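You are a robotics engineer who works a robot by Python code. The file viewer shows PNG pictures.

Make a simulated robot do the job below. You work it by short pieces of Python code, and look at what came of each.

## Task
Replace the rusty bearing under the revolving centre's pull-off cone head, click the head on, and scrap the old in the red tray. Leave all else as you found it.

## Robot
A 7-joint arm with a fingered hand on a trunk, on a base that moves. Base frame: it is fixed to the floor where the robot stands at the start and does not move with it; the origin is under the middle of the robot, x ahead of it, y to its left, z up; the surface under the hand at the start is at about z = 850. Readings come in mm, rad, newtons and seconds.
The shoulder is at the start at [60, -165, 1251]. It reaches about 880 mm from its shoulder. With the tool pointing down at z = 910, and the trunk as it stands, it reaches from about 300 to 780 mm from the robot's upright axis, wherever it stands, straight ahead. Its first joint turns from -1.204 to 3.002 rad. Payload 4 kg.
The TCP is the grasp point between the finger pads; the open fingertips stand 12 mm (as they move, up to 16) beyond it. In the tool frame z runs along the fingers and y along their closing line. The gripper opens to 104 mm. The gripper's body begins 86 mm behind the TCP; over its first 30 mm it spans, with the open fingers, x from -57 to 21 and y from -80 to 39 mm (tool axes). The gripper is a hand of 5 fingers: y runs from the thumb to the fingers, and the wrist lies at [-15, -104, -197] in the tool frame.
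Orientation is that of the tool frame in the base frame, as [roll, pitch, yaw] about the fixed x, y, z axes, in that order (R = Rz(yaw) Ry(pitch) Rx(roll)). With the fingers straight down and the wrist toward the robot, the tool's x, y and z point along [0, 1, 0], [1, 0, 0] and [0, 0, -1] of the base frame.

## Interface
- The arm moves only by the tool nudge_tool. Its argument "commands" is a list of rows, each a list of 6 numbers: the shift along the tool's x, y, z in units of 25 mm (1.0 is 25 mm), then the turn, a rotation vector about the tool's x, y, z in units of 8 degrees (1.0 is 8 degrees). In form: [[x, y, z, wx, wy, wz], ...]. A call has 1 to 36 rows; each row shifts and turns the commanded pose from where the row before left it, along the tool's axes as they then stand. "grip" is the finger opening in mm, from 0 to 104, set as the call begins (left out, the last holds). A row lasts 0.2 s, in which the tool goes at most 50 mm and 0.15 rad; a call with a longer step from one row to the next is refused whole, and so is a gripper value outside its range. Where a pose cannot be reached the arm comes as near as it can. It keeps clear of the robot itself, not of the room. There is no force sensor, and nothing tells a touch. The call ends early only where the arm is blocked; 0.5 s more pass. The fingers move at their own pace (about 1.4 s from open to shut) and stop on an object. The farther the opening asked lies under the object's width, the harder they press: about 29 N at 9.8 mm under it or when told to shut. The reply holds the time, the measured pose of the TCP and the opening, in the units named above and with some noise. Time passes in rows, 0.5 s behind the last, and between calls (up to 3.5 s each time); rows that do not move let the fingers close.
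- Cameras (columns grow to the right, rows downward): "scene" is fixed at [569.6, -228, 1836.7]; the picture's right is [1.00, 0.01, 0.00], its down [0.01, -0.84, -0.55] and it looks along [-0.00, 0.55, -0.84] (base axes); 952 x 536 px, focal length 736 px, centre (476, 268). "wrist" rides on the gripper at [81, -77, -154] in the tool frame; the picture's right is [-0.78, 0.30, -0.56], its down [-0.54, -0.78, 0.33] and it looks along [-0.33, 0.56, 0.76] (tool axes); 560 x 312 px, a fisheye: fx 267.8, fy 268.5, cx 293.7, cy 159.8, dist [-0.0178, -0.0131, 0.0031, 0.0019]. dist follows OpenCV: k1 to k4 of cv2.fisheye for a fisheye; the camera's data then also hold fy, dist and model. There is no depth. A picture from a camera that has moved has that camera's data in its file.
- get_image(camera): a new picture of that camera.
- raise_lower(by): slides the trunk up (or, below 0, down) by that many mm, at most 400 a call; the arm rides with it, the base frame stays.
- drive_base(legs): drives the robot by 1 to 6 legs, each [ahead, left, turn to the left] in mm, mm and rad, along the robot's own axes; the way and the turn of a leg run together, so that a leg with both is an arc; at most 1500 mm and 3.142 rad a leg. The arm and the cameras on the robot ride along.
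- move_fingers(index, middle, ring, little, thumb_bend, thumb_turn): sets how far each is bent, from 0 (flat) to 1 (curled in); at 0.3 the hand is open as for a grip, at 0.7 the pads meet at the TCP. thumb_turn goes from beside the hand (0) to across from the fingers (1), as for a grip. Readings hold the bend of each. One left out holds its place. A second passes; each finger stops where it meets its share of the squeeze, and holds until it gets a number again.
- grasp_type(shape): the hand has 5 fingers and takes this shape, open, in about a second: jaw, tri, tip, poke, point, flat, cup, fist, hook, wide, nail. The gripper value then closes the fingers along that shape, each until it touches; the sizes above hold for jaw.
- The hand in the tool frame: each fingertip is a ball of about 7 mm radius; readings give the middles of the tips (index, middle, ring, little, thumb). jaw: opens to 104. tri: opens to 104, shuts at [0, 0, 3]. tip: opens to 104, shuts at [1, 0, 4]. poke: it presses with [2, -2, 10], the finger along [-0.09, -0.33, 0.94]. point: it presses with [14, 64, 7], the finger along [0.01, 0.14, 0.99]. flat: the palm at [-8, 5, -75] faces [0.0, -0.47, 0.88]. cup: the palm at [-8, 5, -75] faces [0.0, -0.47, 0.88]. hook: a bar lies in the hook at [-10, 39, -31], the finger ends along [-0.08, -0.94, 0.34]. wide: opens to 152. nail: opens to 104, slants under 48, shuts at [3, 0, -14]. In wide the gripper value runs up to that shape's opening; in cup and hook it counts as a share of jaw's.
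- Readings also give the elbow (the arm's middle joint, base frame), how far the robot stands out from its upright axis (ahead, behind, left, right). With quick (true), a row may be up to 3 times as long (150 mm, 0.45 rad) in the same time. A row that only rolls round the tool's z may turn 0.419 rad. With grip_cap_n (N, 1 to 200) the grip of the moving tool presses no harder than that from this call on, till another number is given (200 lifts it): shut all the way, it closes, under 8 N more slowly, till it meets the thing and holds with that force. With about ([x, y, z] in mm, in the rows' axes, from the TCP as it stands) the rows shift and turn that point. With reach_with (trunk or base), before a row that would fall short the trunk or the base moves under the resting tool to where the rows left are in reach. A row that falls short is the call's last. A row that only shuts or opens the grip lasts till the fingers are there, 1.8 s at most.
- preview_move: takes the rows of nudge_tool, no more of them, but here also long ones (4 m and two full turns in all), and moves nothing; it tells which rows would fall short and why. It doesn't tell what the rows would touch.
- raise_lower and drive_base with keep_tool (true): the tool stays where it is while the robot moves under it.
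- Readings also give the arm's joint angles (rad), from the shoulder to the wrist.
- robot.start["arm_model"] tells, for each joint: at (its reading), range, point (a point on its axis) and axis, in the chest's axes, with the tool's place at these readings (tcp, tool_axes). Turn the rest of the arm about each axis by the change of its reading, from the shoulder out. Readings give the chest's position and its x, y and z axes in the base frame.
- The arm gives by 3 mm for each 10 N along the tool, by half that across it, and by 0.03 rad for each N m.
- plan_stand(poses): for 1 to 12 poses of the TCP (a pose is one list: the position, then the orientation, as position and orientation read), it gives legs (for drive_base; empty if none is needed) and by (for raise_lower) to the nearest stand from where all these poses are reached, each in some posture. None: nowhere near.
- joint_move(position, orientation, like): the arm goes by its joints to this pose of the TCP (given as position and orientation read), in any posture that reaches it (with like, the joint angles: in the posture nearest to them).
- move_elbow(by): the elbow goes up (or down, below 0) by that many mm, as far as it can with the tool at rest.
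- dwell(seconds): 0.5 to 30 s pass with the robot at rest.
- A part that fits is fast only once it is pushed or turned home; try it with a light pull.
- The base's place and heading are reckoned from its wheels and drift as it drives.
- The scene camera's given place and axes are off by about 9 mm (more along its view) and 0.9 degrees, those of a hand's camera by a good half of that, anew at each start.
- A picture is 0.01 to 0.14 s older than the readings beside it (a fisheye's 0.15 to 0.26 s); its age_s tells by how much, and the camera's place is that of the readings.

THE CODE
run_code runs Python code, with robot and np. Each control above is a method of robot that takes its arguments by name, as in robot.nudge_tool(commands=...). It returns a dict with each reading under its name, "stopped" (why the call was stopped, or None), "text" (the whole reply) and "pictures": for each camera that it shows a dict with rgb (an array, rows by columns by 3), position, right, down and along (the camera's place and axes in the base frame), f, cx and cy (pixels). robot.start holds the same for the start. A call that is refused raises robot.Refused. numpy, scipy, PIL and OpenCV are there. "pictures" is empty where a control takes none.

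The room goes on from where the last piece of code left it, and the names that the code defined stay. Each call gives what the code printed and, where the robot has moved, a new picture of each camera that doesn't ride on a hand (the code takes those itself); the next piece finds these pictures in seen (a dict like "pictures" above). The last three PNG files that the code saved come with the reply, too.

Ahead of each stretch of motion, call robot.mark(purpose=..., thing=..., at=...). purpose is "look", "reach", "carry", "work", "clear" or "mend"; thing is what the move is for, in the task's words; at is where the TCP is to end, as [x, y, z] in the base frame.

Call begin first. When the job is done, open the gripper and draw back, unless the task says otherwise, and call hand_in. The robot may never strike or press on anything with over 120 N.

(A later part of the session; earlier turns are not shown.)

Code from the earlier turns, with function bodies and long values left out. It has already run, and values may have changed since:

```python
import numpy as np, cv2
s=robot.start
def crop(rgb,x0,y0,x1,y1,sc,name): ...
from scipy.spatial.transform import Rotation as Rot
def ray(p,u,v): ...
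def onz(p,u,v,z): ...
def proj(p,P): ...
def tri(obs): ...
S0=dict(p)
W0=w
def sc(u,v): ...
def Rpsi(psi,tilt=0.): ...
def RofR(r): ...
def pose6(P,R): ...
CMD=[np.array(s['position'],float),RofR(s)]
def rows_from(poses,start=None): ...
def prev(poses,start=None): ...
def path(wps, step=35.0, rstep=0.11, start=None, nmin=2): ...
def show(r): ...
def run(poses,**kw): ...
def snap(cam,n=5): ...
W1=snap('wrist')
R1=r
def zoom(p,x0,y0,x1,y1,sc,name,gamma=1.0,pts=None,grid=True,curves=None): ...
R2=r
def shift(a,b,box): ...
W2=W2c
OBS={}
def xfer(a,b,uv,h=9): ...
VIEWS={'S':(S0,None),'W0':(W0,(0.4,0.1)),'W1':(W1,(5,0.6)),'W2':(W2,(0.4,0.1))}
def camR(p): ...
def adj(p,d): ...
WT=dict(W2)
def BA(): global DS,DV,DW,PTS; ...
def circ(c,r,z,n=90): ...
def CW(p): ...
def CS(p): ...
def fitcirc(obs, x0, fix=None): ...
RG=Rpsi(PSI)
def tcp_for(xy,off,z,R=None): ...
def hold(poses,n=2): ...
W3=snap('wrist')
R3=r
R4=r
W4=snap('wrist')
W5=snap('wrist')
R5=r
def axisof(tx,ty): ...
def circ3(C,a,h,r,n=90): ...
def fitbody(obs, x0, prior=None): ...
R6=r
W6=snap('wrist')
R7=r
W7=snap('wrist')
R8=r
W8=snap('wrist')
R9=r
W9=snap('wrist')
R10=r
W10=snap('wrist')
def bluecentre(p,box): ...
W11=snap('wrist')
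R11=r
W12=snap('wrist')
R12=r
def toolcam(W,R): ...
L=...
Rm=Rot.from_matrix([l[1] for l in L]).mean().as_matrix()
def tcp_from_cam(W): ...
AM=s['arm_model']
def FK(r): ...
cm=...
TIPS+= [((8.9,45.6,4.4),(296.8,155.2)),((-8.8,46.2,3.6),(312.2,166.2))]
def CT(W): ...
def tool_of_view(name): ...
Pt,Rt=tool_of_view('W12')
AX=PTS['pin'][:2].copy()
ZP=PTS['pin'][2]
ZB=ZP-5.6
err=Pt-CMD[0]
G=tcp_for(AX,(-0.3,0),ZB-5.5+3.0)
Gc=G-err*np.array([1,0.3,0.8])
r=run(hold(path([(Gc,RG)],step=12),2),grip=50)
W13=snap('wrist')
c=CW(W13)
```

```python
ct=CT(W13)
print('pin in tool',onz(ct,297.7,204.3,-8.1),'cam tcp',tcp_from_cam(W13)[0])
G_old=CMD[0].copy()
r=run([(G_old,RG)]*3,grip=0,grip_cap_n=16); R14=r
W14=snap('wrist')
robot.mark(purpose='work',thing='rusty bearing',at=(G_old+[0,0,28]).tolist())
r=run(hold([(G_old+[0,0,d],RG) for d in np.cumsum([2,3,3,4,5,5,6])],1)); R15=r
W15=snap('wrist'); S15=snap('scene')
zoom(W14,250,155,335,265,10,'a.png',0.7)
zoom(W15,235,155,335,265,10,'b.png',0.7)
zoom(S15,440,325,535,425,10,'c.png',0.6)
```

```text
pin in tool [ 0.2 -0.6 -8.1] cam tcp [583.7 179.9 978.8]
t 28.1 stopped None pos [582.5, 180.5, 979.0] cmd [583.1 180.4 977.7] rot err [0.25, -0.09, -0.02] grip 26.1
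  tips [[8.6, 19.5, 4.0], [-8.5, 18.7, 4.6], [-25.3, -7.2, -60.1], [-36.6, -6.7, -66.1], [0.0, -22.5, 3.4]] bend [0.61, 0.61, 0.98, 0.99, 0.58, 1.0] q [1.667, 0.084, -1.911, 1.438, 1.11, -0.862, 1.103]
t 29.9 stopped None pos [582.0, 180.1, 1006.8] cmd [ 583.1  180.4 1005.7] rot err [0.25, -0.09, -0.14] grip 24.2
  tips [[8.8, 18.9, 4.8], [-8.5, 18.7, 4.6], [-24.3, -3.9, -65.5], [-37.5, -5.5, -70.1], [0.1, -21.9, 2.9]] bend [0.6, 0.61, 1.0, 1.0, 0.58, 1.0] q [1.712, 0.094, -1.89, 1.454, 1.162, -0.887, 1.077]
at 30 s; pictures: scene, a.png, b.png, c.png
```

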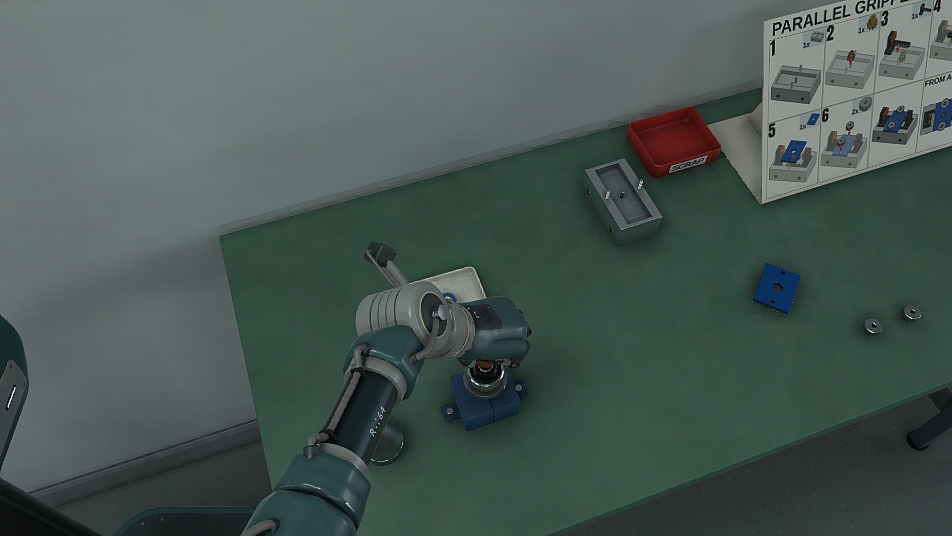

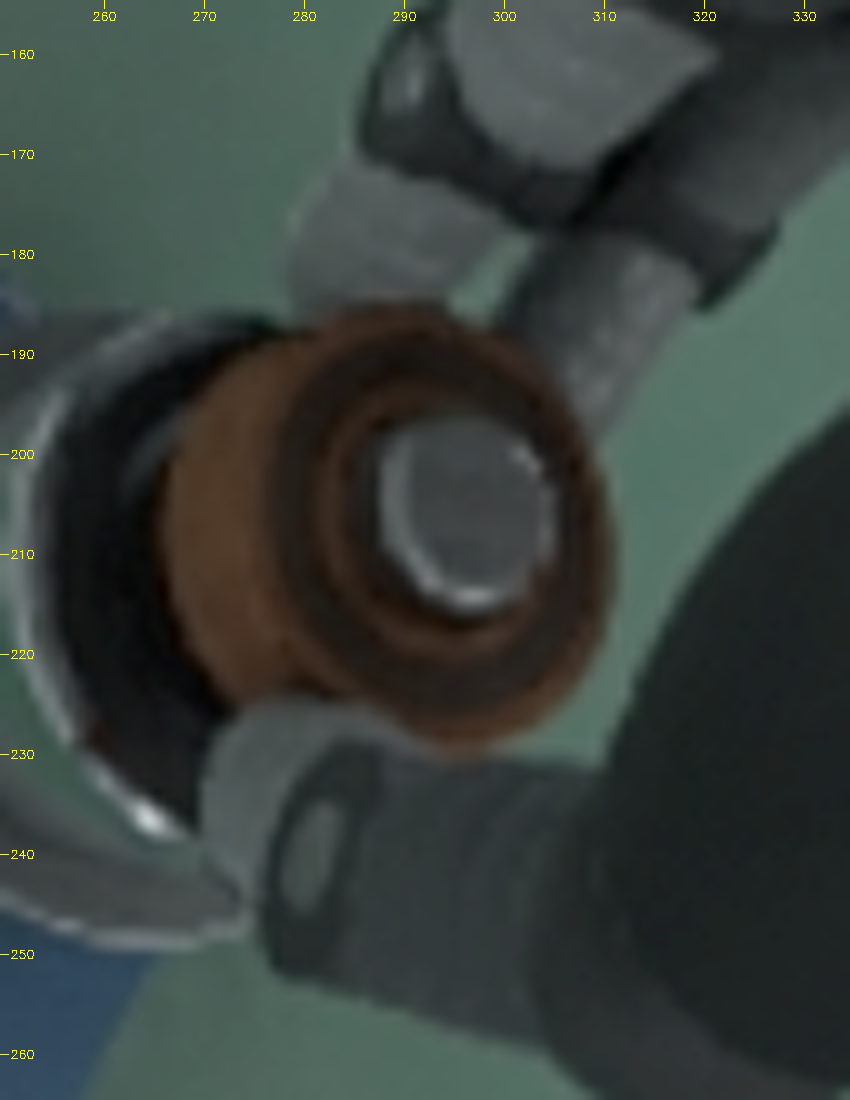

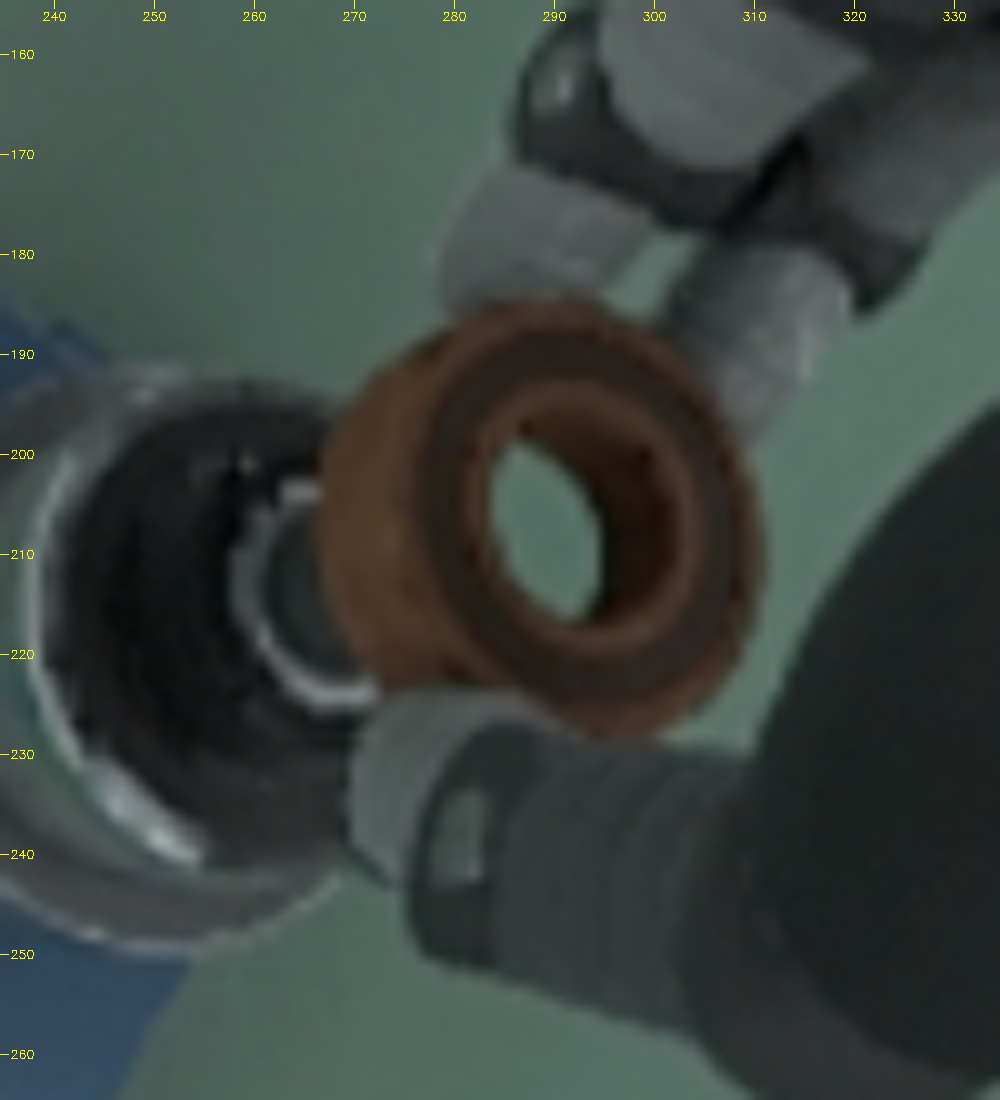

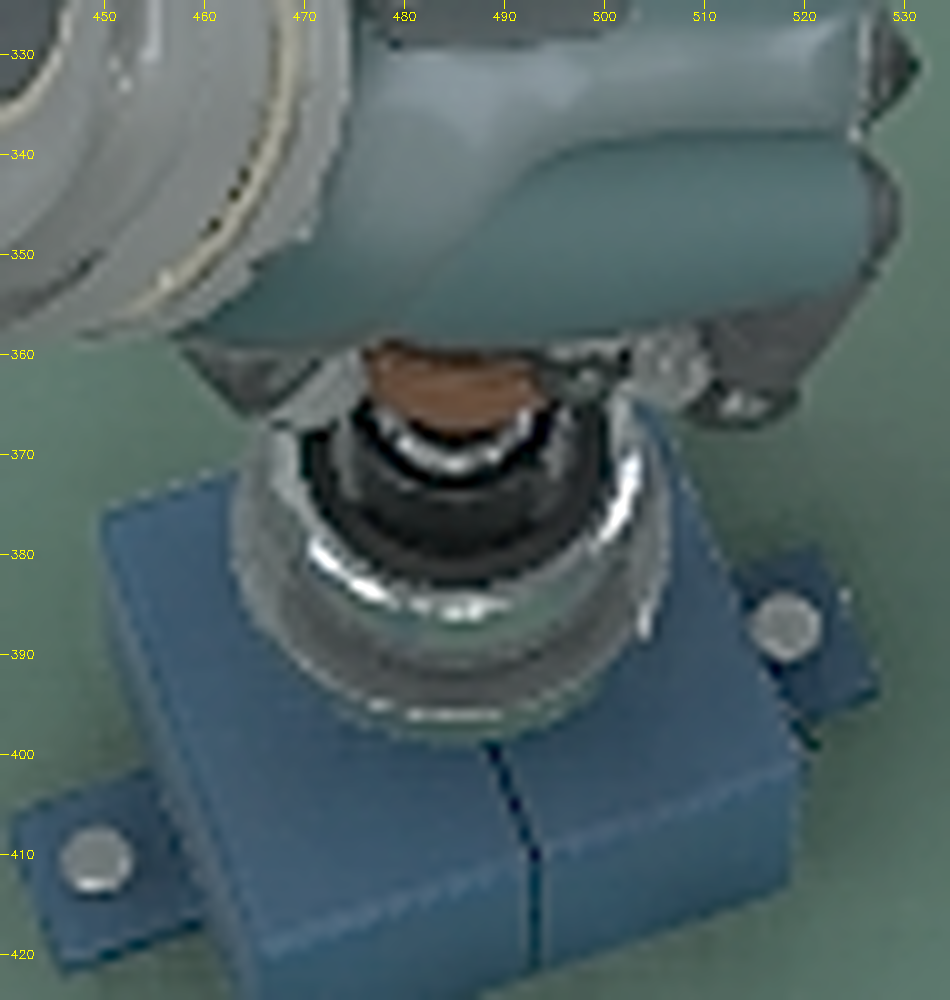

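```python
OP=np.array([447,228,861.5]); P0=CMD[0].copy()
robot.mark(purpose='carry',thing='rusty bearing',at=OP.tolist())
ps=path([(P0+[-25,9,8],RG),([490,213,985],RG),([449,227,910],RG),(OP+[0,0,9],RG)],step=32)+[(OP+[0,0,4],RG),(OP+[0,0,1],RG)]
r=run(hold(ps,2)); R16=r
W16=snap('wrist'); S16=snap('scene')
crop(W16['rgb'],0,0,560,312,2.5,'a.png')
zoom(W16,250,155,335,265,10,'b.png',0.7)
print(tcp_from_cam(W16)[0])
```

```text
t 32.8 stopped None pos [445.3, 226.2, 864.3] cmd [447.  228.  862.5] rot err [0.19, 0.01, -0.02] grip 24.8
  tips [[8.6, 17.4, 4.3], [-10.4, 17.5, 3.6], [-24.3, -3.9, -65.5], [-37.5, -5.5, -70.1], [-0.2, -23.2, 2.1]] bend [0.61, 0.61, 1.0, 1.0, 0.58, 1.0] q [1.332, -0.019, -1.913, 1.627, 0.614, -1.107, 1.48]
[445.  227.8 864. ]
at 33 s; pictures: scene, a.png, b.png
```

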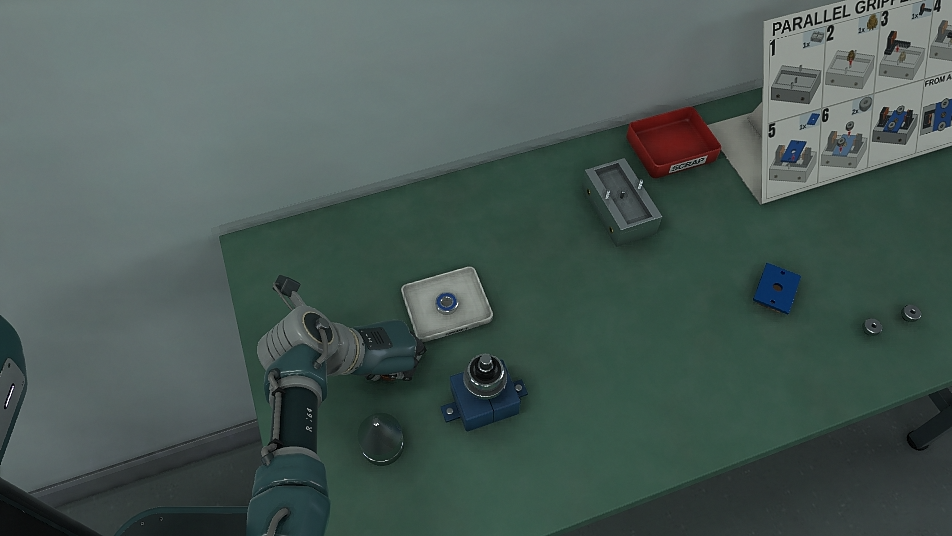

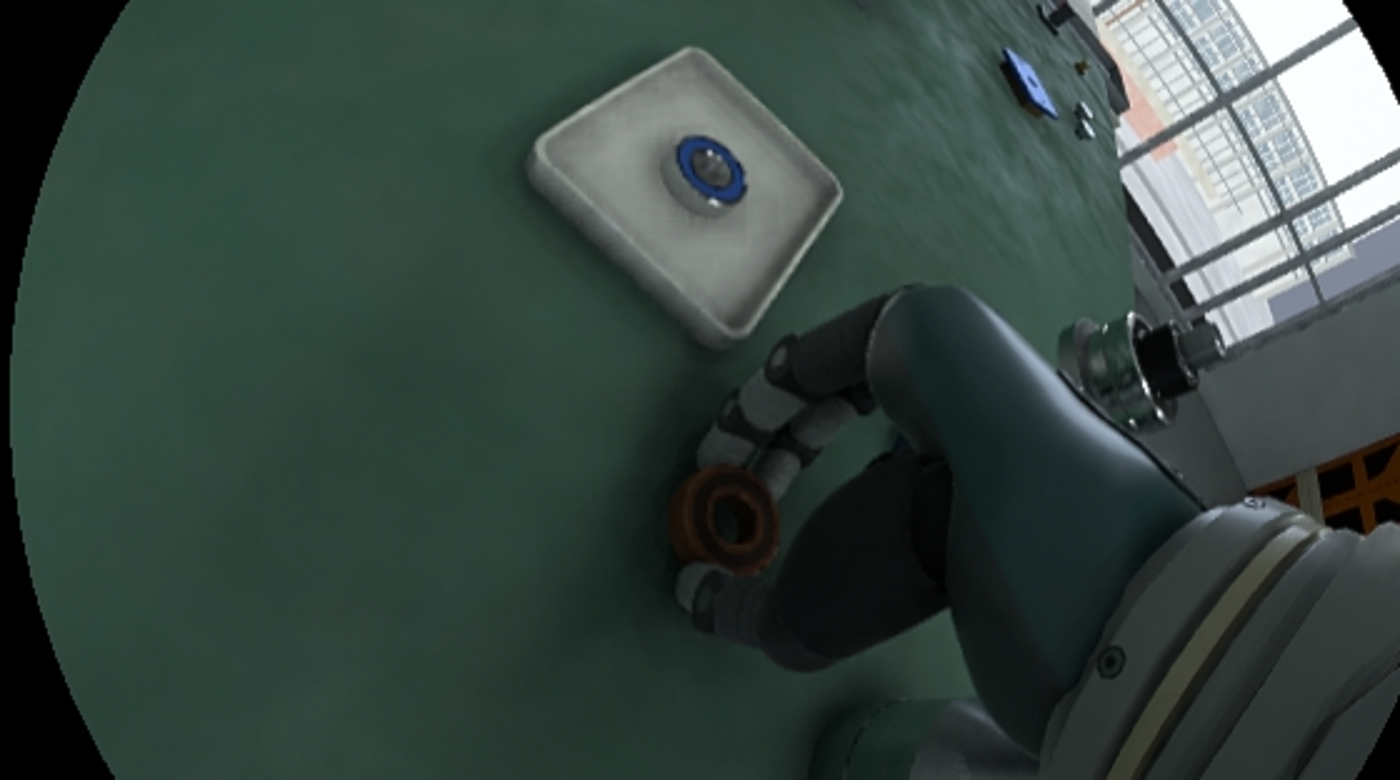

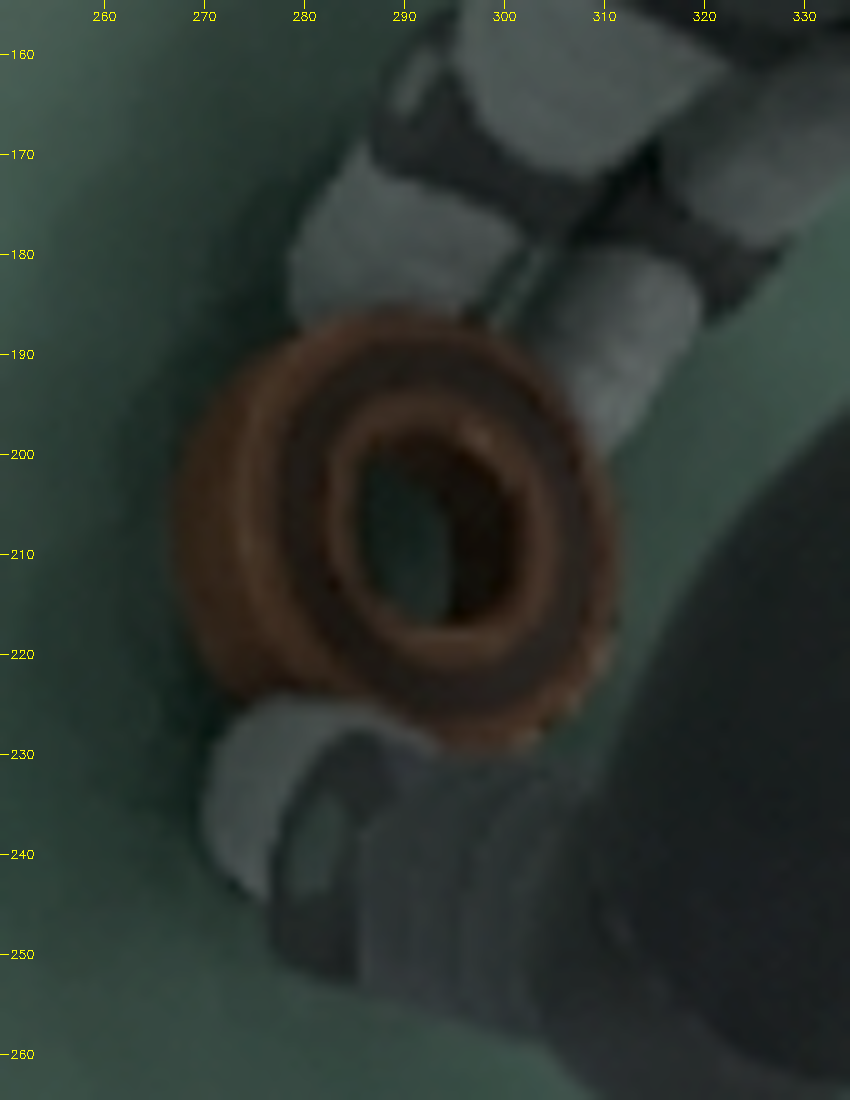

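```python
el,c=bluecentre(W16,(264,48,305,88)); print(el)
OBS['W16']=dict(brg=el[0]); 
zoom(W16,395,5,500,180,6,'c.png',0.7)
r=run([(OP+[0,0,-1],RG)]*2)
robot.mark(purpose='clear',thing='rusty bearing',at=[447,228,890])
r=run([(OP+[0,0,-1],RG)]*3,grip=52); R17=r
W17=snap('wrist')
zoom(W17,250,155,335,265,10,'b.png',0.7)
zoom(W17,205,10,345,145,8,'a.png',0.8)
print(tcp_from_cam(W17)[0])
```

```text
((284.06903076171875, 67.17378997802734), (18.616193771362305, 30.236040115356445), 131.45469665527344)
t 33.5 stopped None pos [446.5, 227.8, 862.4] cmd [447.  228.  860.5] rot err [0.25, -0.09, -0.02] grip 24.8
  tips [[8.6, 17.4, 4.3], [-10.4, 17.5, 3.6], [-24.3, -3.9, -65.5], [-37.5, -5.5, -70.1], [-0.2, -23.2, 2.1]] bend [0.61, 0.61, 1.0, 1.0, 0.58, 1.0] q [1.328, -0.019, -1.915, 1.621, 0.611, -1.101, 1.478]
t 35.3 stopped None pos [446.5, 227.6, 862.7] cmd [447.  228.  860.5] rot err [0.25, -0.09, -0.02] grip 51.3
  tips [[9.0, 32.3, 3.5], [-8.8, 33.8, 3.7], [-24.7, -6.7, -55.9], [-36.0, -8.0, -62.2], [-0.1, -34.5, 3.4]] bend [0.49, 0.5, 0.95, 0.96, 0.5, 1.0] q [1.33, -0.019, -1.915, 1.623, 0.611, -1.101, 1.478]
[447.2 226.9 862.5]
at 35 s; pictures: scene, c.png, b.png, a.png
```

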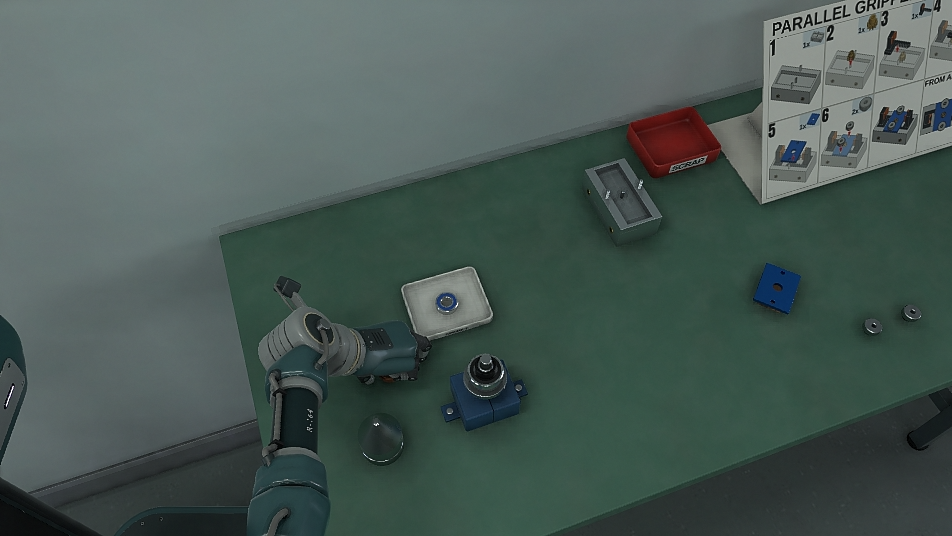

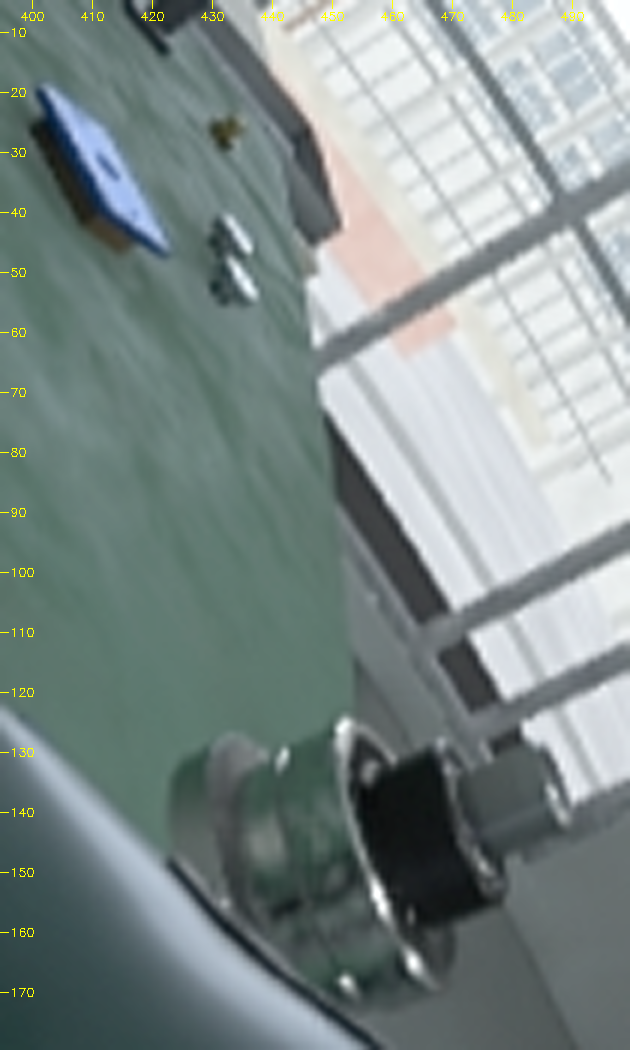

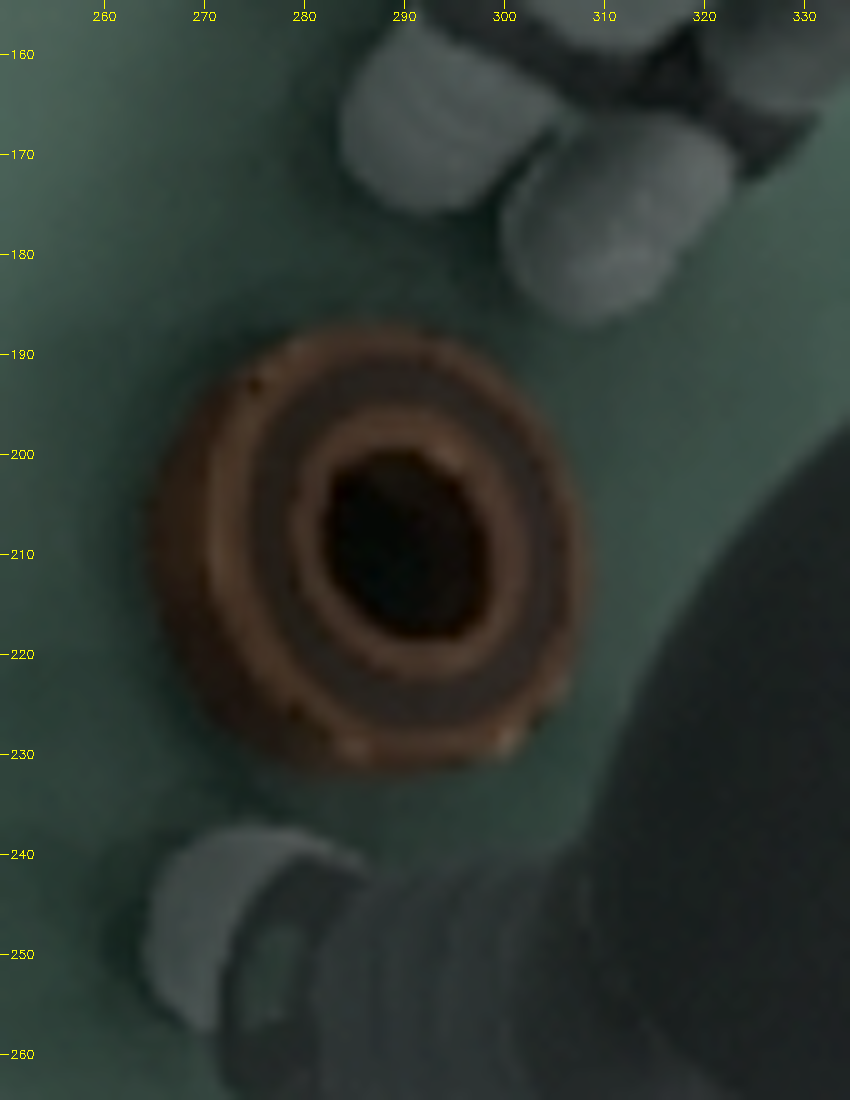

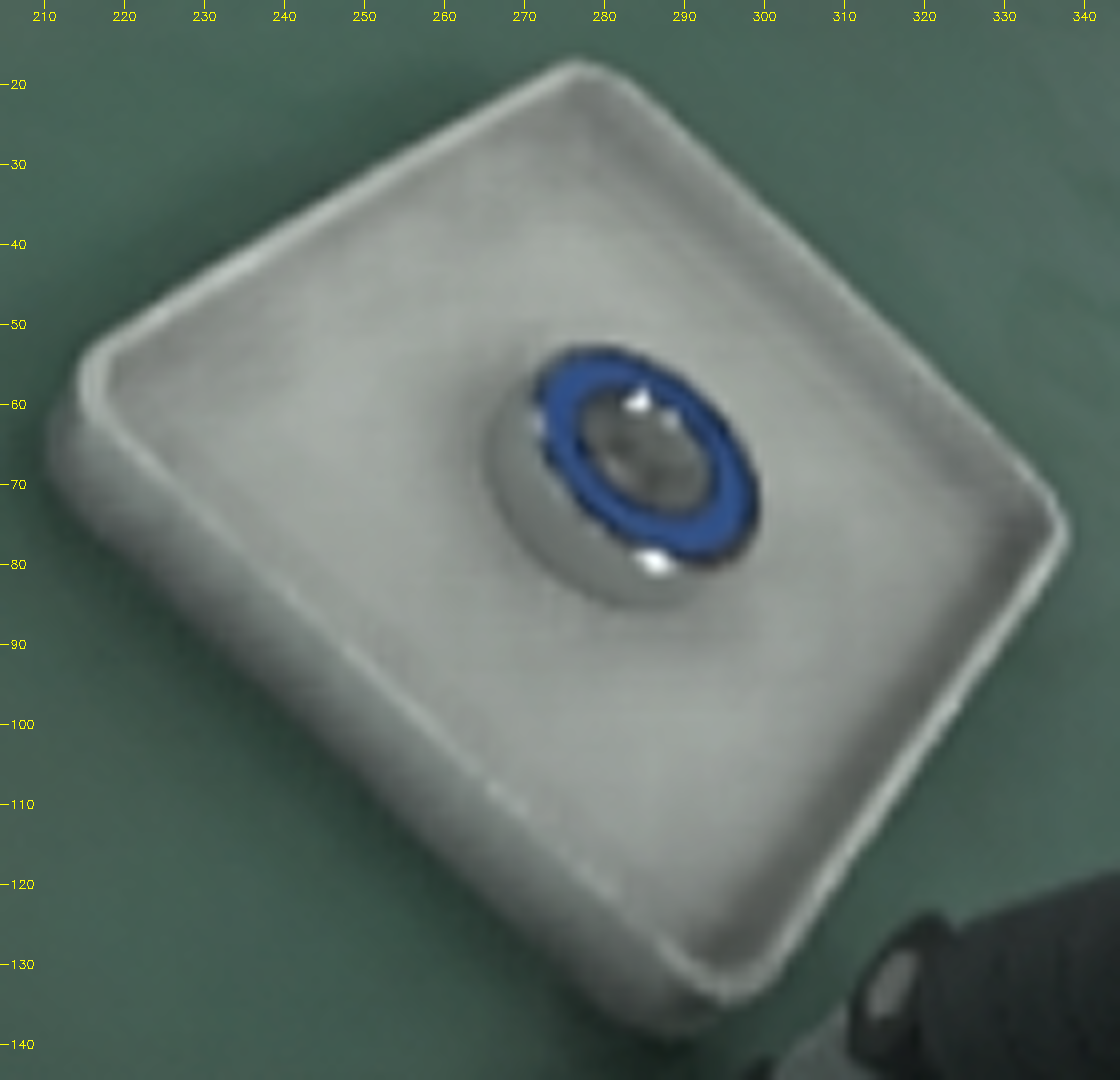

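```python
el,c=bluecentre(W17,(264,46,305,88)); print(el)
OBS['W17']=dict(brg=el[0]); VIEWS['W17']=(W17,(0.7,0.1))
OBS['W16']=dict(brg=OBS['W16']['brg'],hc=(412.8,32.3),k1=(434.3,50.8),k2=(433.8,43.6)); VIEWS['W16']=(W16,(0.7,0.1))
import io,contextlib
buf=io.StringIO()
with contextlib.redirect_stdout(buf): BA()
print('\n'.join(l for l in buf.getvalue().split('\n') if l[:3] in('brg','pin','tip','DS ','W16','W17','bNW','cor','{\'W')))
c17=adj(adj(W17,DV['W17']),DW)
_,cc=bluecentre(W17,(264,46,305,88)); _,c2=bluecentre(W2,(114,142,147,174)); _,c0=bluecentre(S0,(430,287,463,316))
xn,e=fitcirc([(c17,cc[::12]),(adj(adj(W2,DV['W2']),DW),c2[::12]),(CS(S0),c0[::12])],(524,336,864,15)); print(xn,np.std(e))
OLD=onz(c17,290.3,209,861.3); print('old',OLD)
NB=xn[:2].copy(); RS=float(xn[3]); ZN=xn[2]
G=tcp_for(NB,(0,-0.6),ZN)
robot.mark(purpose='reach',thing='new bearing',at=G.tolist())
r=run(hold(path([([449,231,886],RG),([480,274,912],RG),(G+[-1,0,30],RG)],step=28),2)); R18=r
W18=snap('wrist')
c=CW(W18)
zoom(c,215,140,345,270,8,'a.png',0.7,curves=[proj(c,k) for k in [circ(NB,17.5,ZN),circ(NB,RS,ZN,30)]])
print(tcp_from_cam(W18)[0])
```

```text
((285.11883544921875, 66.31898498535156), (18.637147903442383, 30.271930694580078), 131.60052490234375)
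W17 rms 0.15 []
W16 rms 0.14 []
tips [[0.5, 0.5], [0.0, -0.2], [-0.9, 0.2], [-0.3, -0.1], [0.8, -1.1]]
DS [1.47, 0.51, -3.27, -0.62, 0.15, 0.15] DW [0.12, -1.56, -13.21, -0.36, 0.41, 0.37] sd [0.56, 0.64, 0.95, 0.14, 0.13, 0.15]
{'W0': [0.44, 0.18, -0.03, 0.0, 0.04, 0.01], 'W1': [0.1, -0.19, 0.98, -0.01, -0.05, -0.05], 'W2': [-0.29, -0.09, 0.49, -0.02, -0.04, -0.05], 'W10': [-0.22, -0.21, 0.03, 0.0, -0.0, -0.01], 'W12': [0.22, 0.66, -0.24, -0.04, -0.01, 0.02], 'W17': [-0.7, -0.04, -0.03, 0.0, -0.05, -0.02], 'W16': [0.55, 0.12, -0.01, -0.03, 0.07, 0.05]}
bNW [533.6 198.8 852.1] [1.1 0.6 1.5]
brg [524.2 336.3 864.6] [1.  0.7 1.2]
corner [148.2 465.7 851.4] [1.3 1.6 2. ]
pin [582.2 180.3 987.3] [0.9 0.6 1. ]
tip [ 582.7  180.5 1022.7] [0.9 0.6 1.1]
[524.2 336.2 865.3  15.1] 0.37620232706838086
old [444.3 226.2 861.3]
t 38.3 stopped None pos [525.6, 334.4, 895.2] cmd [523.7 336.5 895.3] rot err [0.1, -0.05, -0.14] grip 51.3
  tips [[9.0, 32.3, 3.5], [-8.8, 33.8, 3.7], [-24.7, -6.7, -55.9], [-36.0, -8.0, -62.2], [-0.1, -34.5, 3.4]] bend [0.49, 0.5, 0.95, 0.96, 0.5, 1.0] q [1.196, -0.325, -1.597, 1.012, 0.675, -1.063, 1.011]
[523.4 334.8 897. ]
at 38 s; pictures: scene, a.png
```

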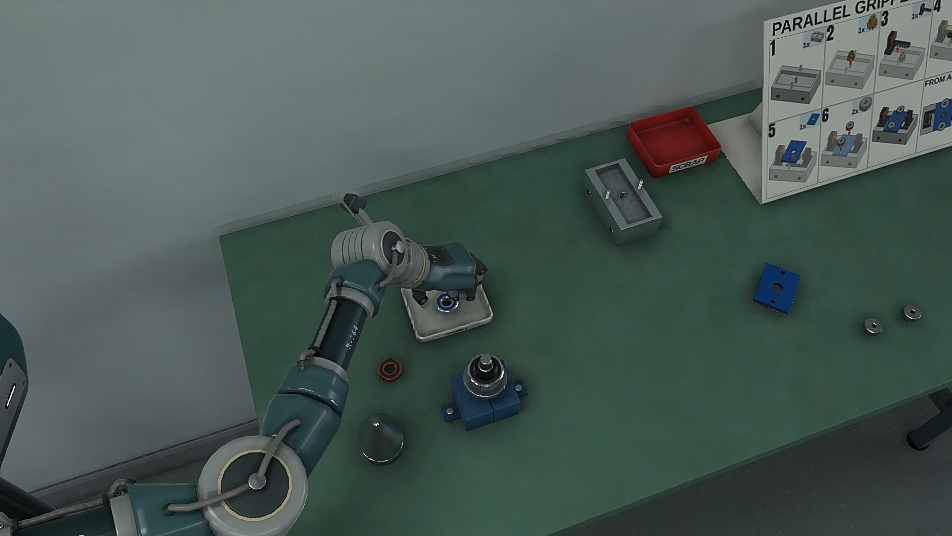

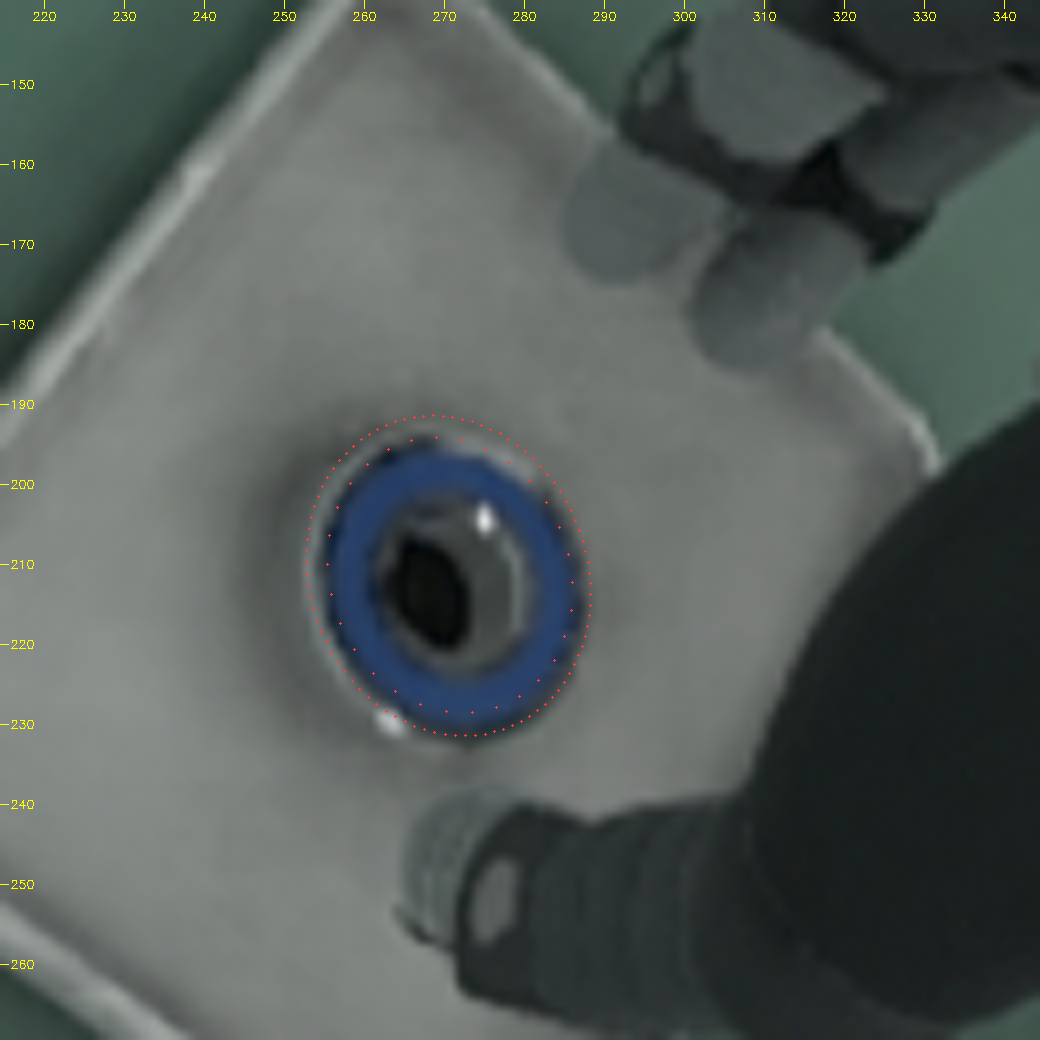

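```python
el,cc=bluecentre(W18,(248,188,294,238)); print(el)
ct=CT(W18)
xt,e=fitcirc([(ct,cc[::8])],(0,0,31.5,RS),fix=(2,)); print(xt,np.std(e))
d=RG@np.array([xt[0]-0.0,xt[1]+0.6,0]); print(d)
Gn=CMD[0]+d; Gn[2]=863.0
ps=path([(Gn+[0,0,5],RG)],step=12)+[(Gn+[0,0,1.5],RG),(Gn,RG)]
prev(ps)
r=run(hold(ps,2),grip=47); R19=r
W19=snap('wrist')
el,cc=bluecentre(W19,(266,182,314,234)); print(el)
ct=CT(W19); xt,e=fitcirc([(ct,cc[::8])],(0,0,0,RS),fix=(2,)); print(xt,np.std(e),tcp_from_cam(W19)[0])
zoom(W19,250,155,335,265,10,'b.png',0.7)
```

```text
((271.01361083984375, 212.92477416992188), (29.427064895629883, 34.63795471191406), 159.0189971923828)
[ 0.1  0.2 31.5 14.8] 0.07518094115561123
[0.6 0.5 0. ]
every row is in reach
fingertips at the last pose, as now bent (base frame): [[548.0, 360.0, 861.0], [557.0, 345.0, 861.0], [531.0, 311.0, 921.0], [535.0, 301.0, 927.0], [495.0, 319.0, 862.0]]
t 40.5 stopped None pos [524.0, 336.5, 865.2] cmd [524.3 337.  863. ] rot err [0.15, -0.15, -0.02] grip 47.3
  tips [[9.1, 29.6, 4.1], [-9.5, 30.0, 4.4], [-24.7, -6.7, -55.9], [-36.0, -8.0, -62.2], [0.5, -32.1, 3.1]] bend [0.52, 0.52, 0.95, 0.96, 0.52, 1.0] q [1.141, -0.351, -1.62, 0.932, 0.641, -1.004, 1.002]
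((291.5201416015625, 207.79969787597656), (31.273433685302734, 38.56080627441406), 159.8219451904297)
[-0.6 -1.2  0.  14.7] 0.09949371839468059 [523.6 337.1 865.9]
at 41 s; pictures: scene, b.png
```

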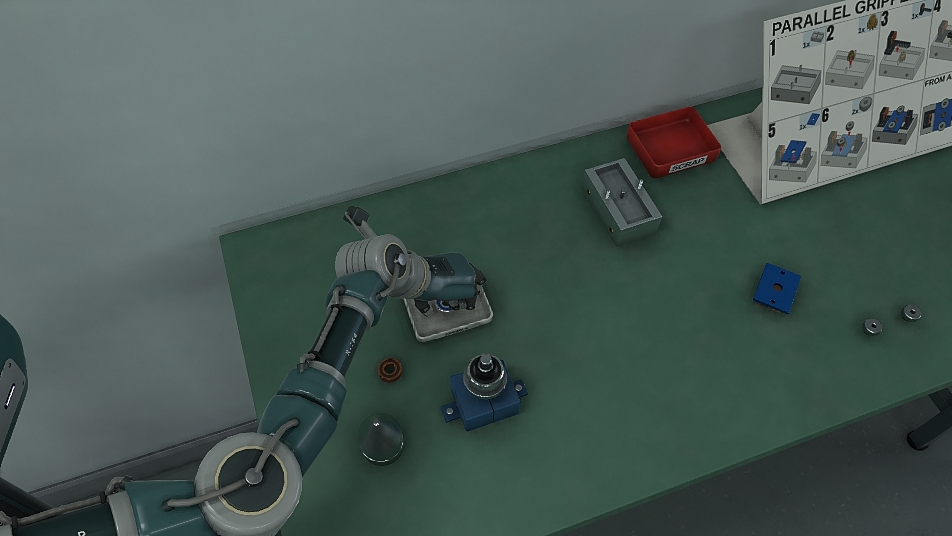

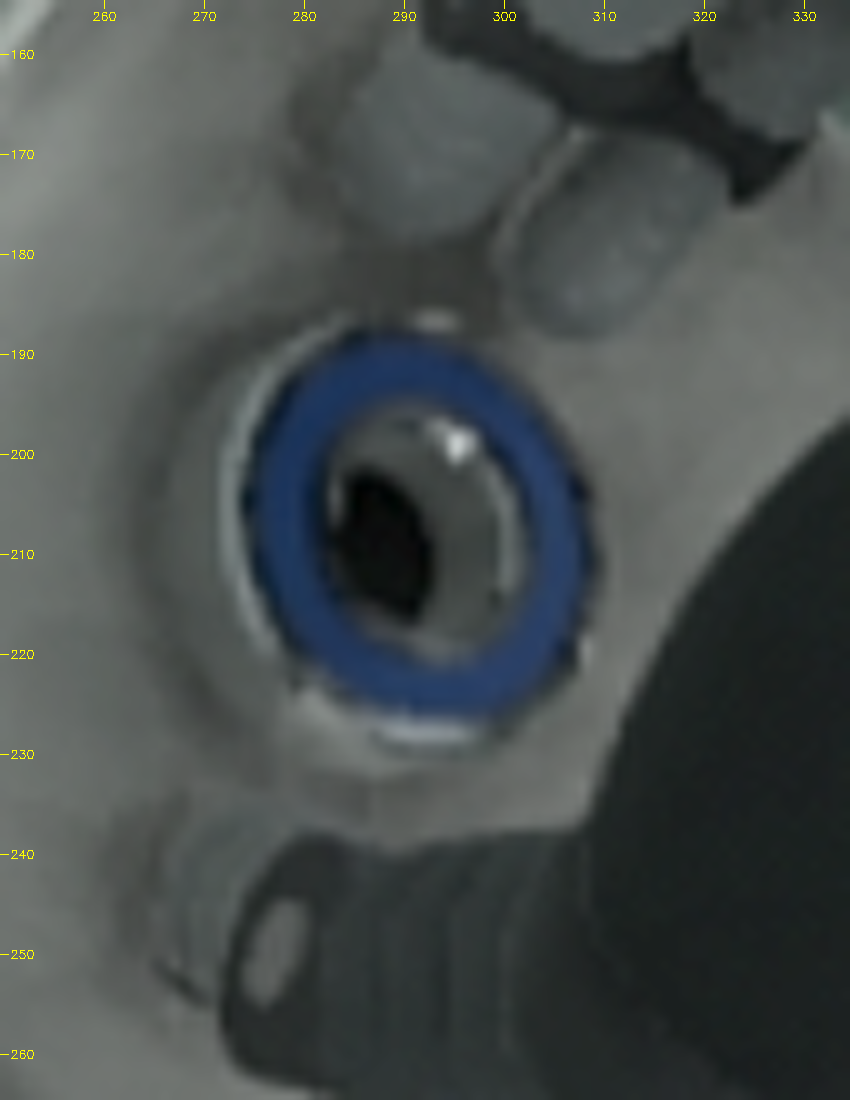

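```python
Gn2=CMD[0]+RG@np.array([-0.3,-0.4,1.3])
r=run([(Gn2,RG)]*4,grip=0,grip_cap_n=16); R20=r
W20=snap('wrist')
robot.mark(purpose='carry',thing='new bearing',at=[583,180,979])
r=run(hold([(Gn2+[0,0,d],RG) for d in (3,10,20)],0)); R21=r
W21=snap('wrist')
for W in(W20,W21):
    el,cc=bluecentre(W,(266,182,314,234)); print(el)
zoom(W20,250,155,335,265,10,'a.png',0.7)
zoom(W21,250,155,335,265,10,'b.png',0.7)
```

```text
t 41.8 stopped None pos [525.3, 336.2, 866.1] cmd [524.1 336.5 861.7] rot err [0.14, 0.11, -0.08] grip 25.1
  tips [[8.9, 16.6, 3.6], [-8.8, 18.2, 3.4], [-24.7, -6.7, -55.9], [-36.0, -8.0, -62.2], [0.0, -26.7, 4.2]] bend [0.62, 0.61, 0.95, 0.96, 0.57, 1.0] q [1.141, -0.349, -1.616, 0.935, 0.646, -1.004, 0.998]
t 42.9 stopped None pos [524.9, 336.5, 882.3] cmd [524.1 336.5 881.7] rot err [0.05, -0.08, -0.08] grip 24.3
  tips [[8.9, 16.6, 3.6], [-8.0, 18.8, 4.3], [-25.6, -5.2, -64.0], [-36.2, -6.9, -68.5], [-0.1, -23.5, 3.3]] bend [0.62, 0.62, 1.0, 1.0, 0.57, 1.0] q [1.185, -0.337, -1.623, 0.979, 0.675, -1.031, 1.018]
((289.5028076171875, 211.1639862060547), (31.486759185791016, 38.752986907958984), 159.9593505859375)
((290.3312683105469, 209.92291259765625), (31.043912887573242, 38.48420333862305), 160.01071166992188)
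at 43 s; pictures: scene, a.png, b.png
```

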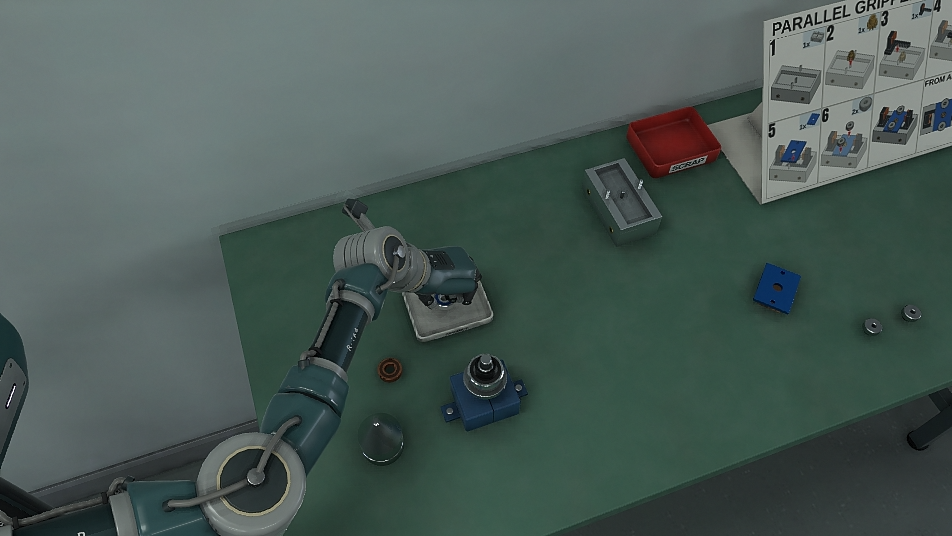

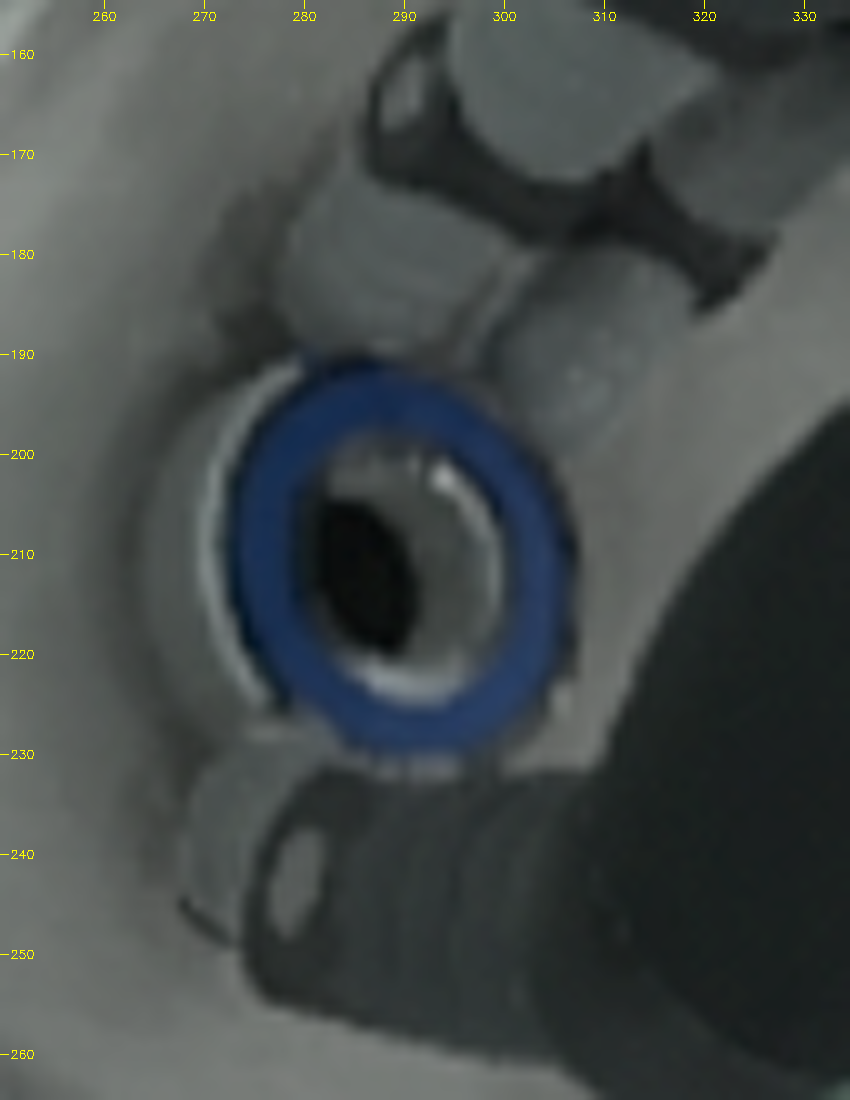

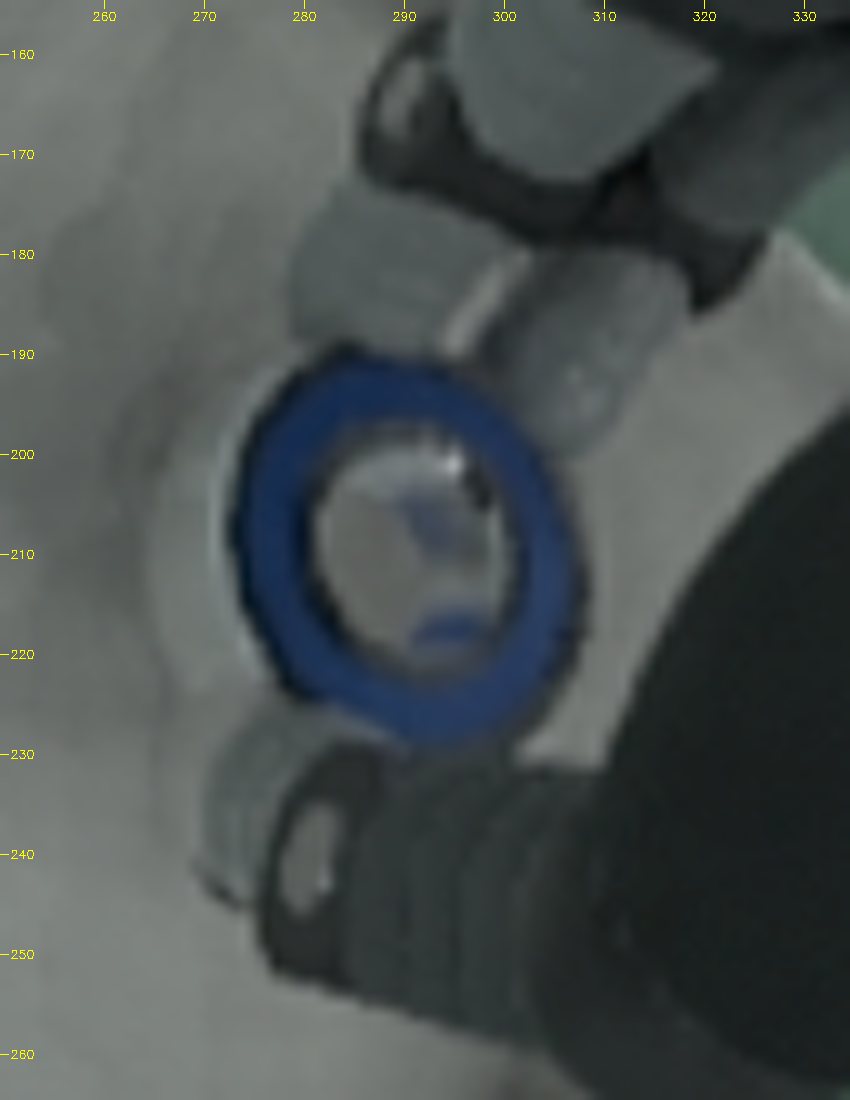

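```python
ct=CT(W21); xt,e=fitcirc([(ct,cc[::8])],(0,0,1.3,RS),fix=(2,)); print(xt,np.std(e))
# the pin stood at tool (0.2,-0.6) with the command G_old
Gp=G_old+RG@np.array([0.2-xt[0],-0.6-xt[1],0]); Gp[2]=1003.5; print(Gp)
P0=CMD[0].copy()
r=run(hold(path([([530,320,940],RG),([560,240,1012],RG),(Gp+[-1,3,12],RG),(Gp,RG)],step=30),2)); R22=r
W22=snap('wrist'); S22=snap('scene')
c=CW(W22)
zoom(c,215,155,335,265,9,'a.png',0.7,curves=[proj(c,k) for k in [circ(AX,23.6,956.5),circ(AX,7.5,ZP,30),circ(AX,29,936.3)]])
zoom(S22,440,325,535,425,10,'b.png',0.6)
print(tcp_from_cam(W22)[0])
```

```text
[-0.8 -2.6  1.3 14.6] 0.15219854022784038
[ 584.3  182.3 1003.5]
t 46.3 stopped None pos [582.8, 182.4, 1004.2] cmd [ 584.3  182.3 1003.5] rot err [0.2, -0.12, -0.08] grip 24.4
  tips [[8.9, 16.6, 3.6], [-8.7, 18.7, 4.6], [-25.1, -3.7, -66.6], [-38.0, -5.9, -70.8], [-0.1, -23.5, 3.3]] bend [0.62, 0.62, 1.0, 1.0, 0.57, 1.0] q [1.405, 0.124, -1.496, 1.447, 0.909, -1.161, 0.89]
[ 583.   182.1 1005.1]
at 46 s; pictures: scene, a.png, b.png
```

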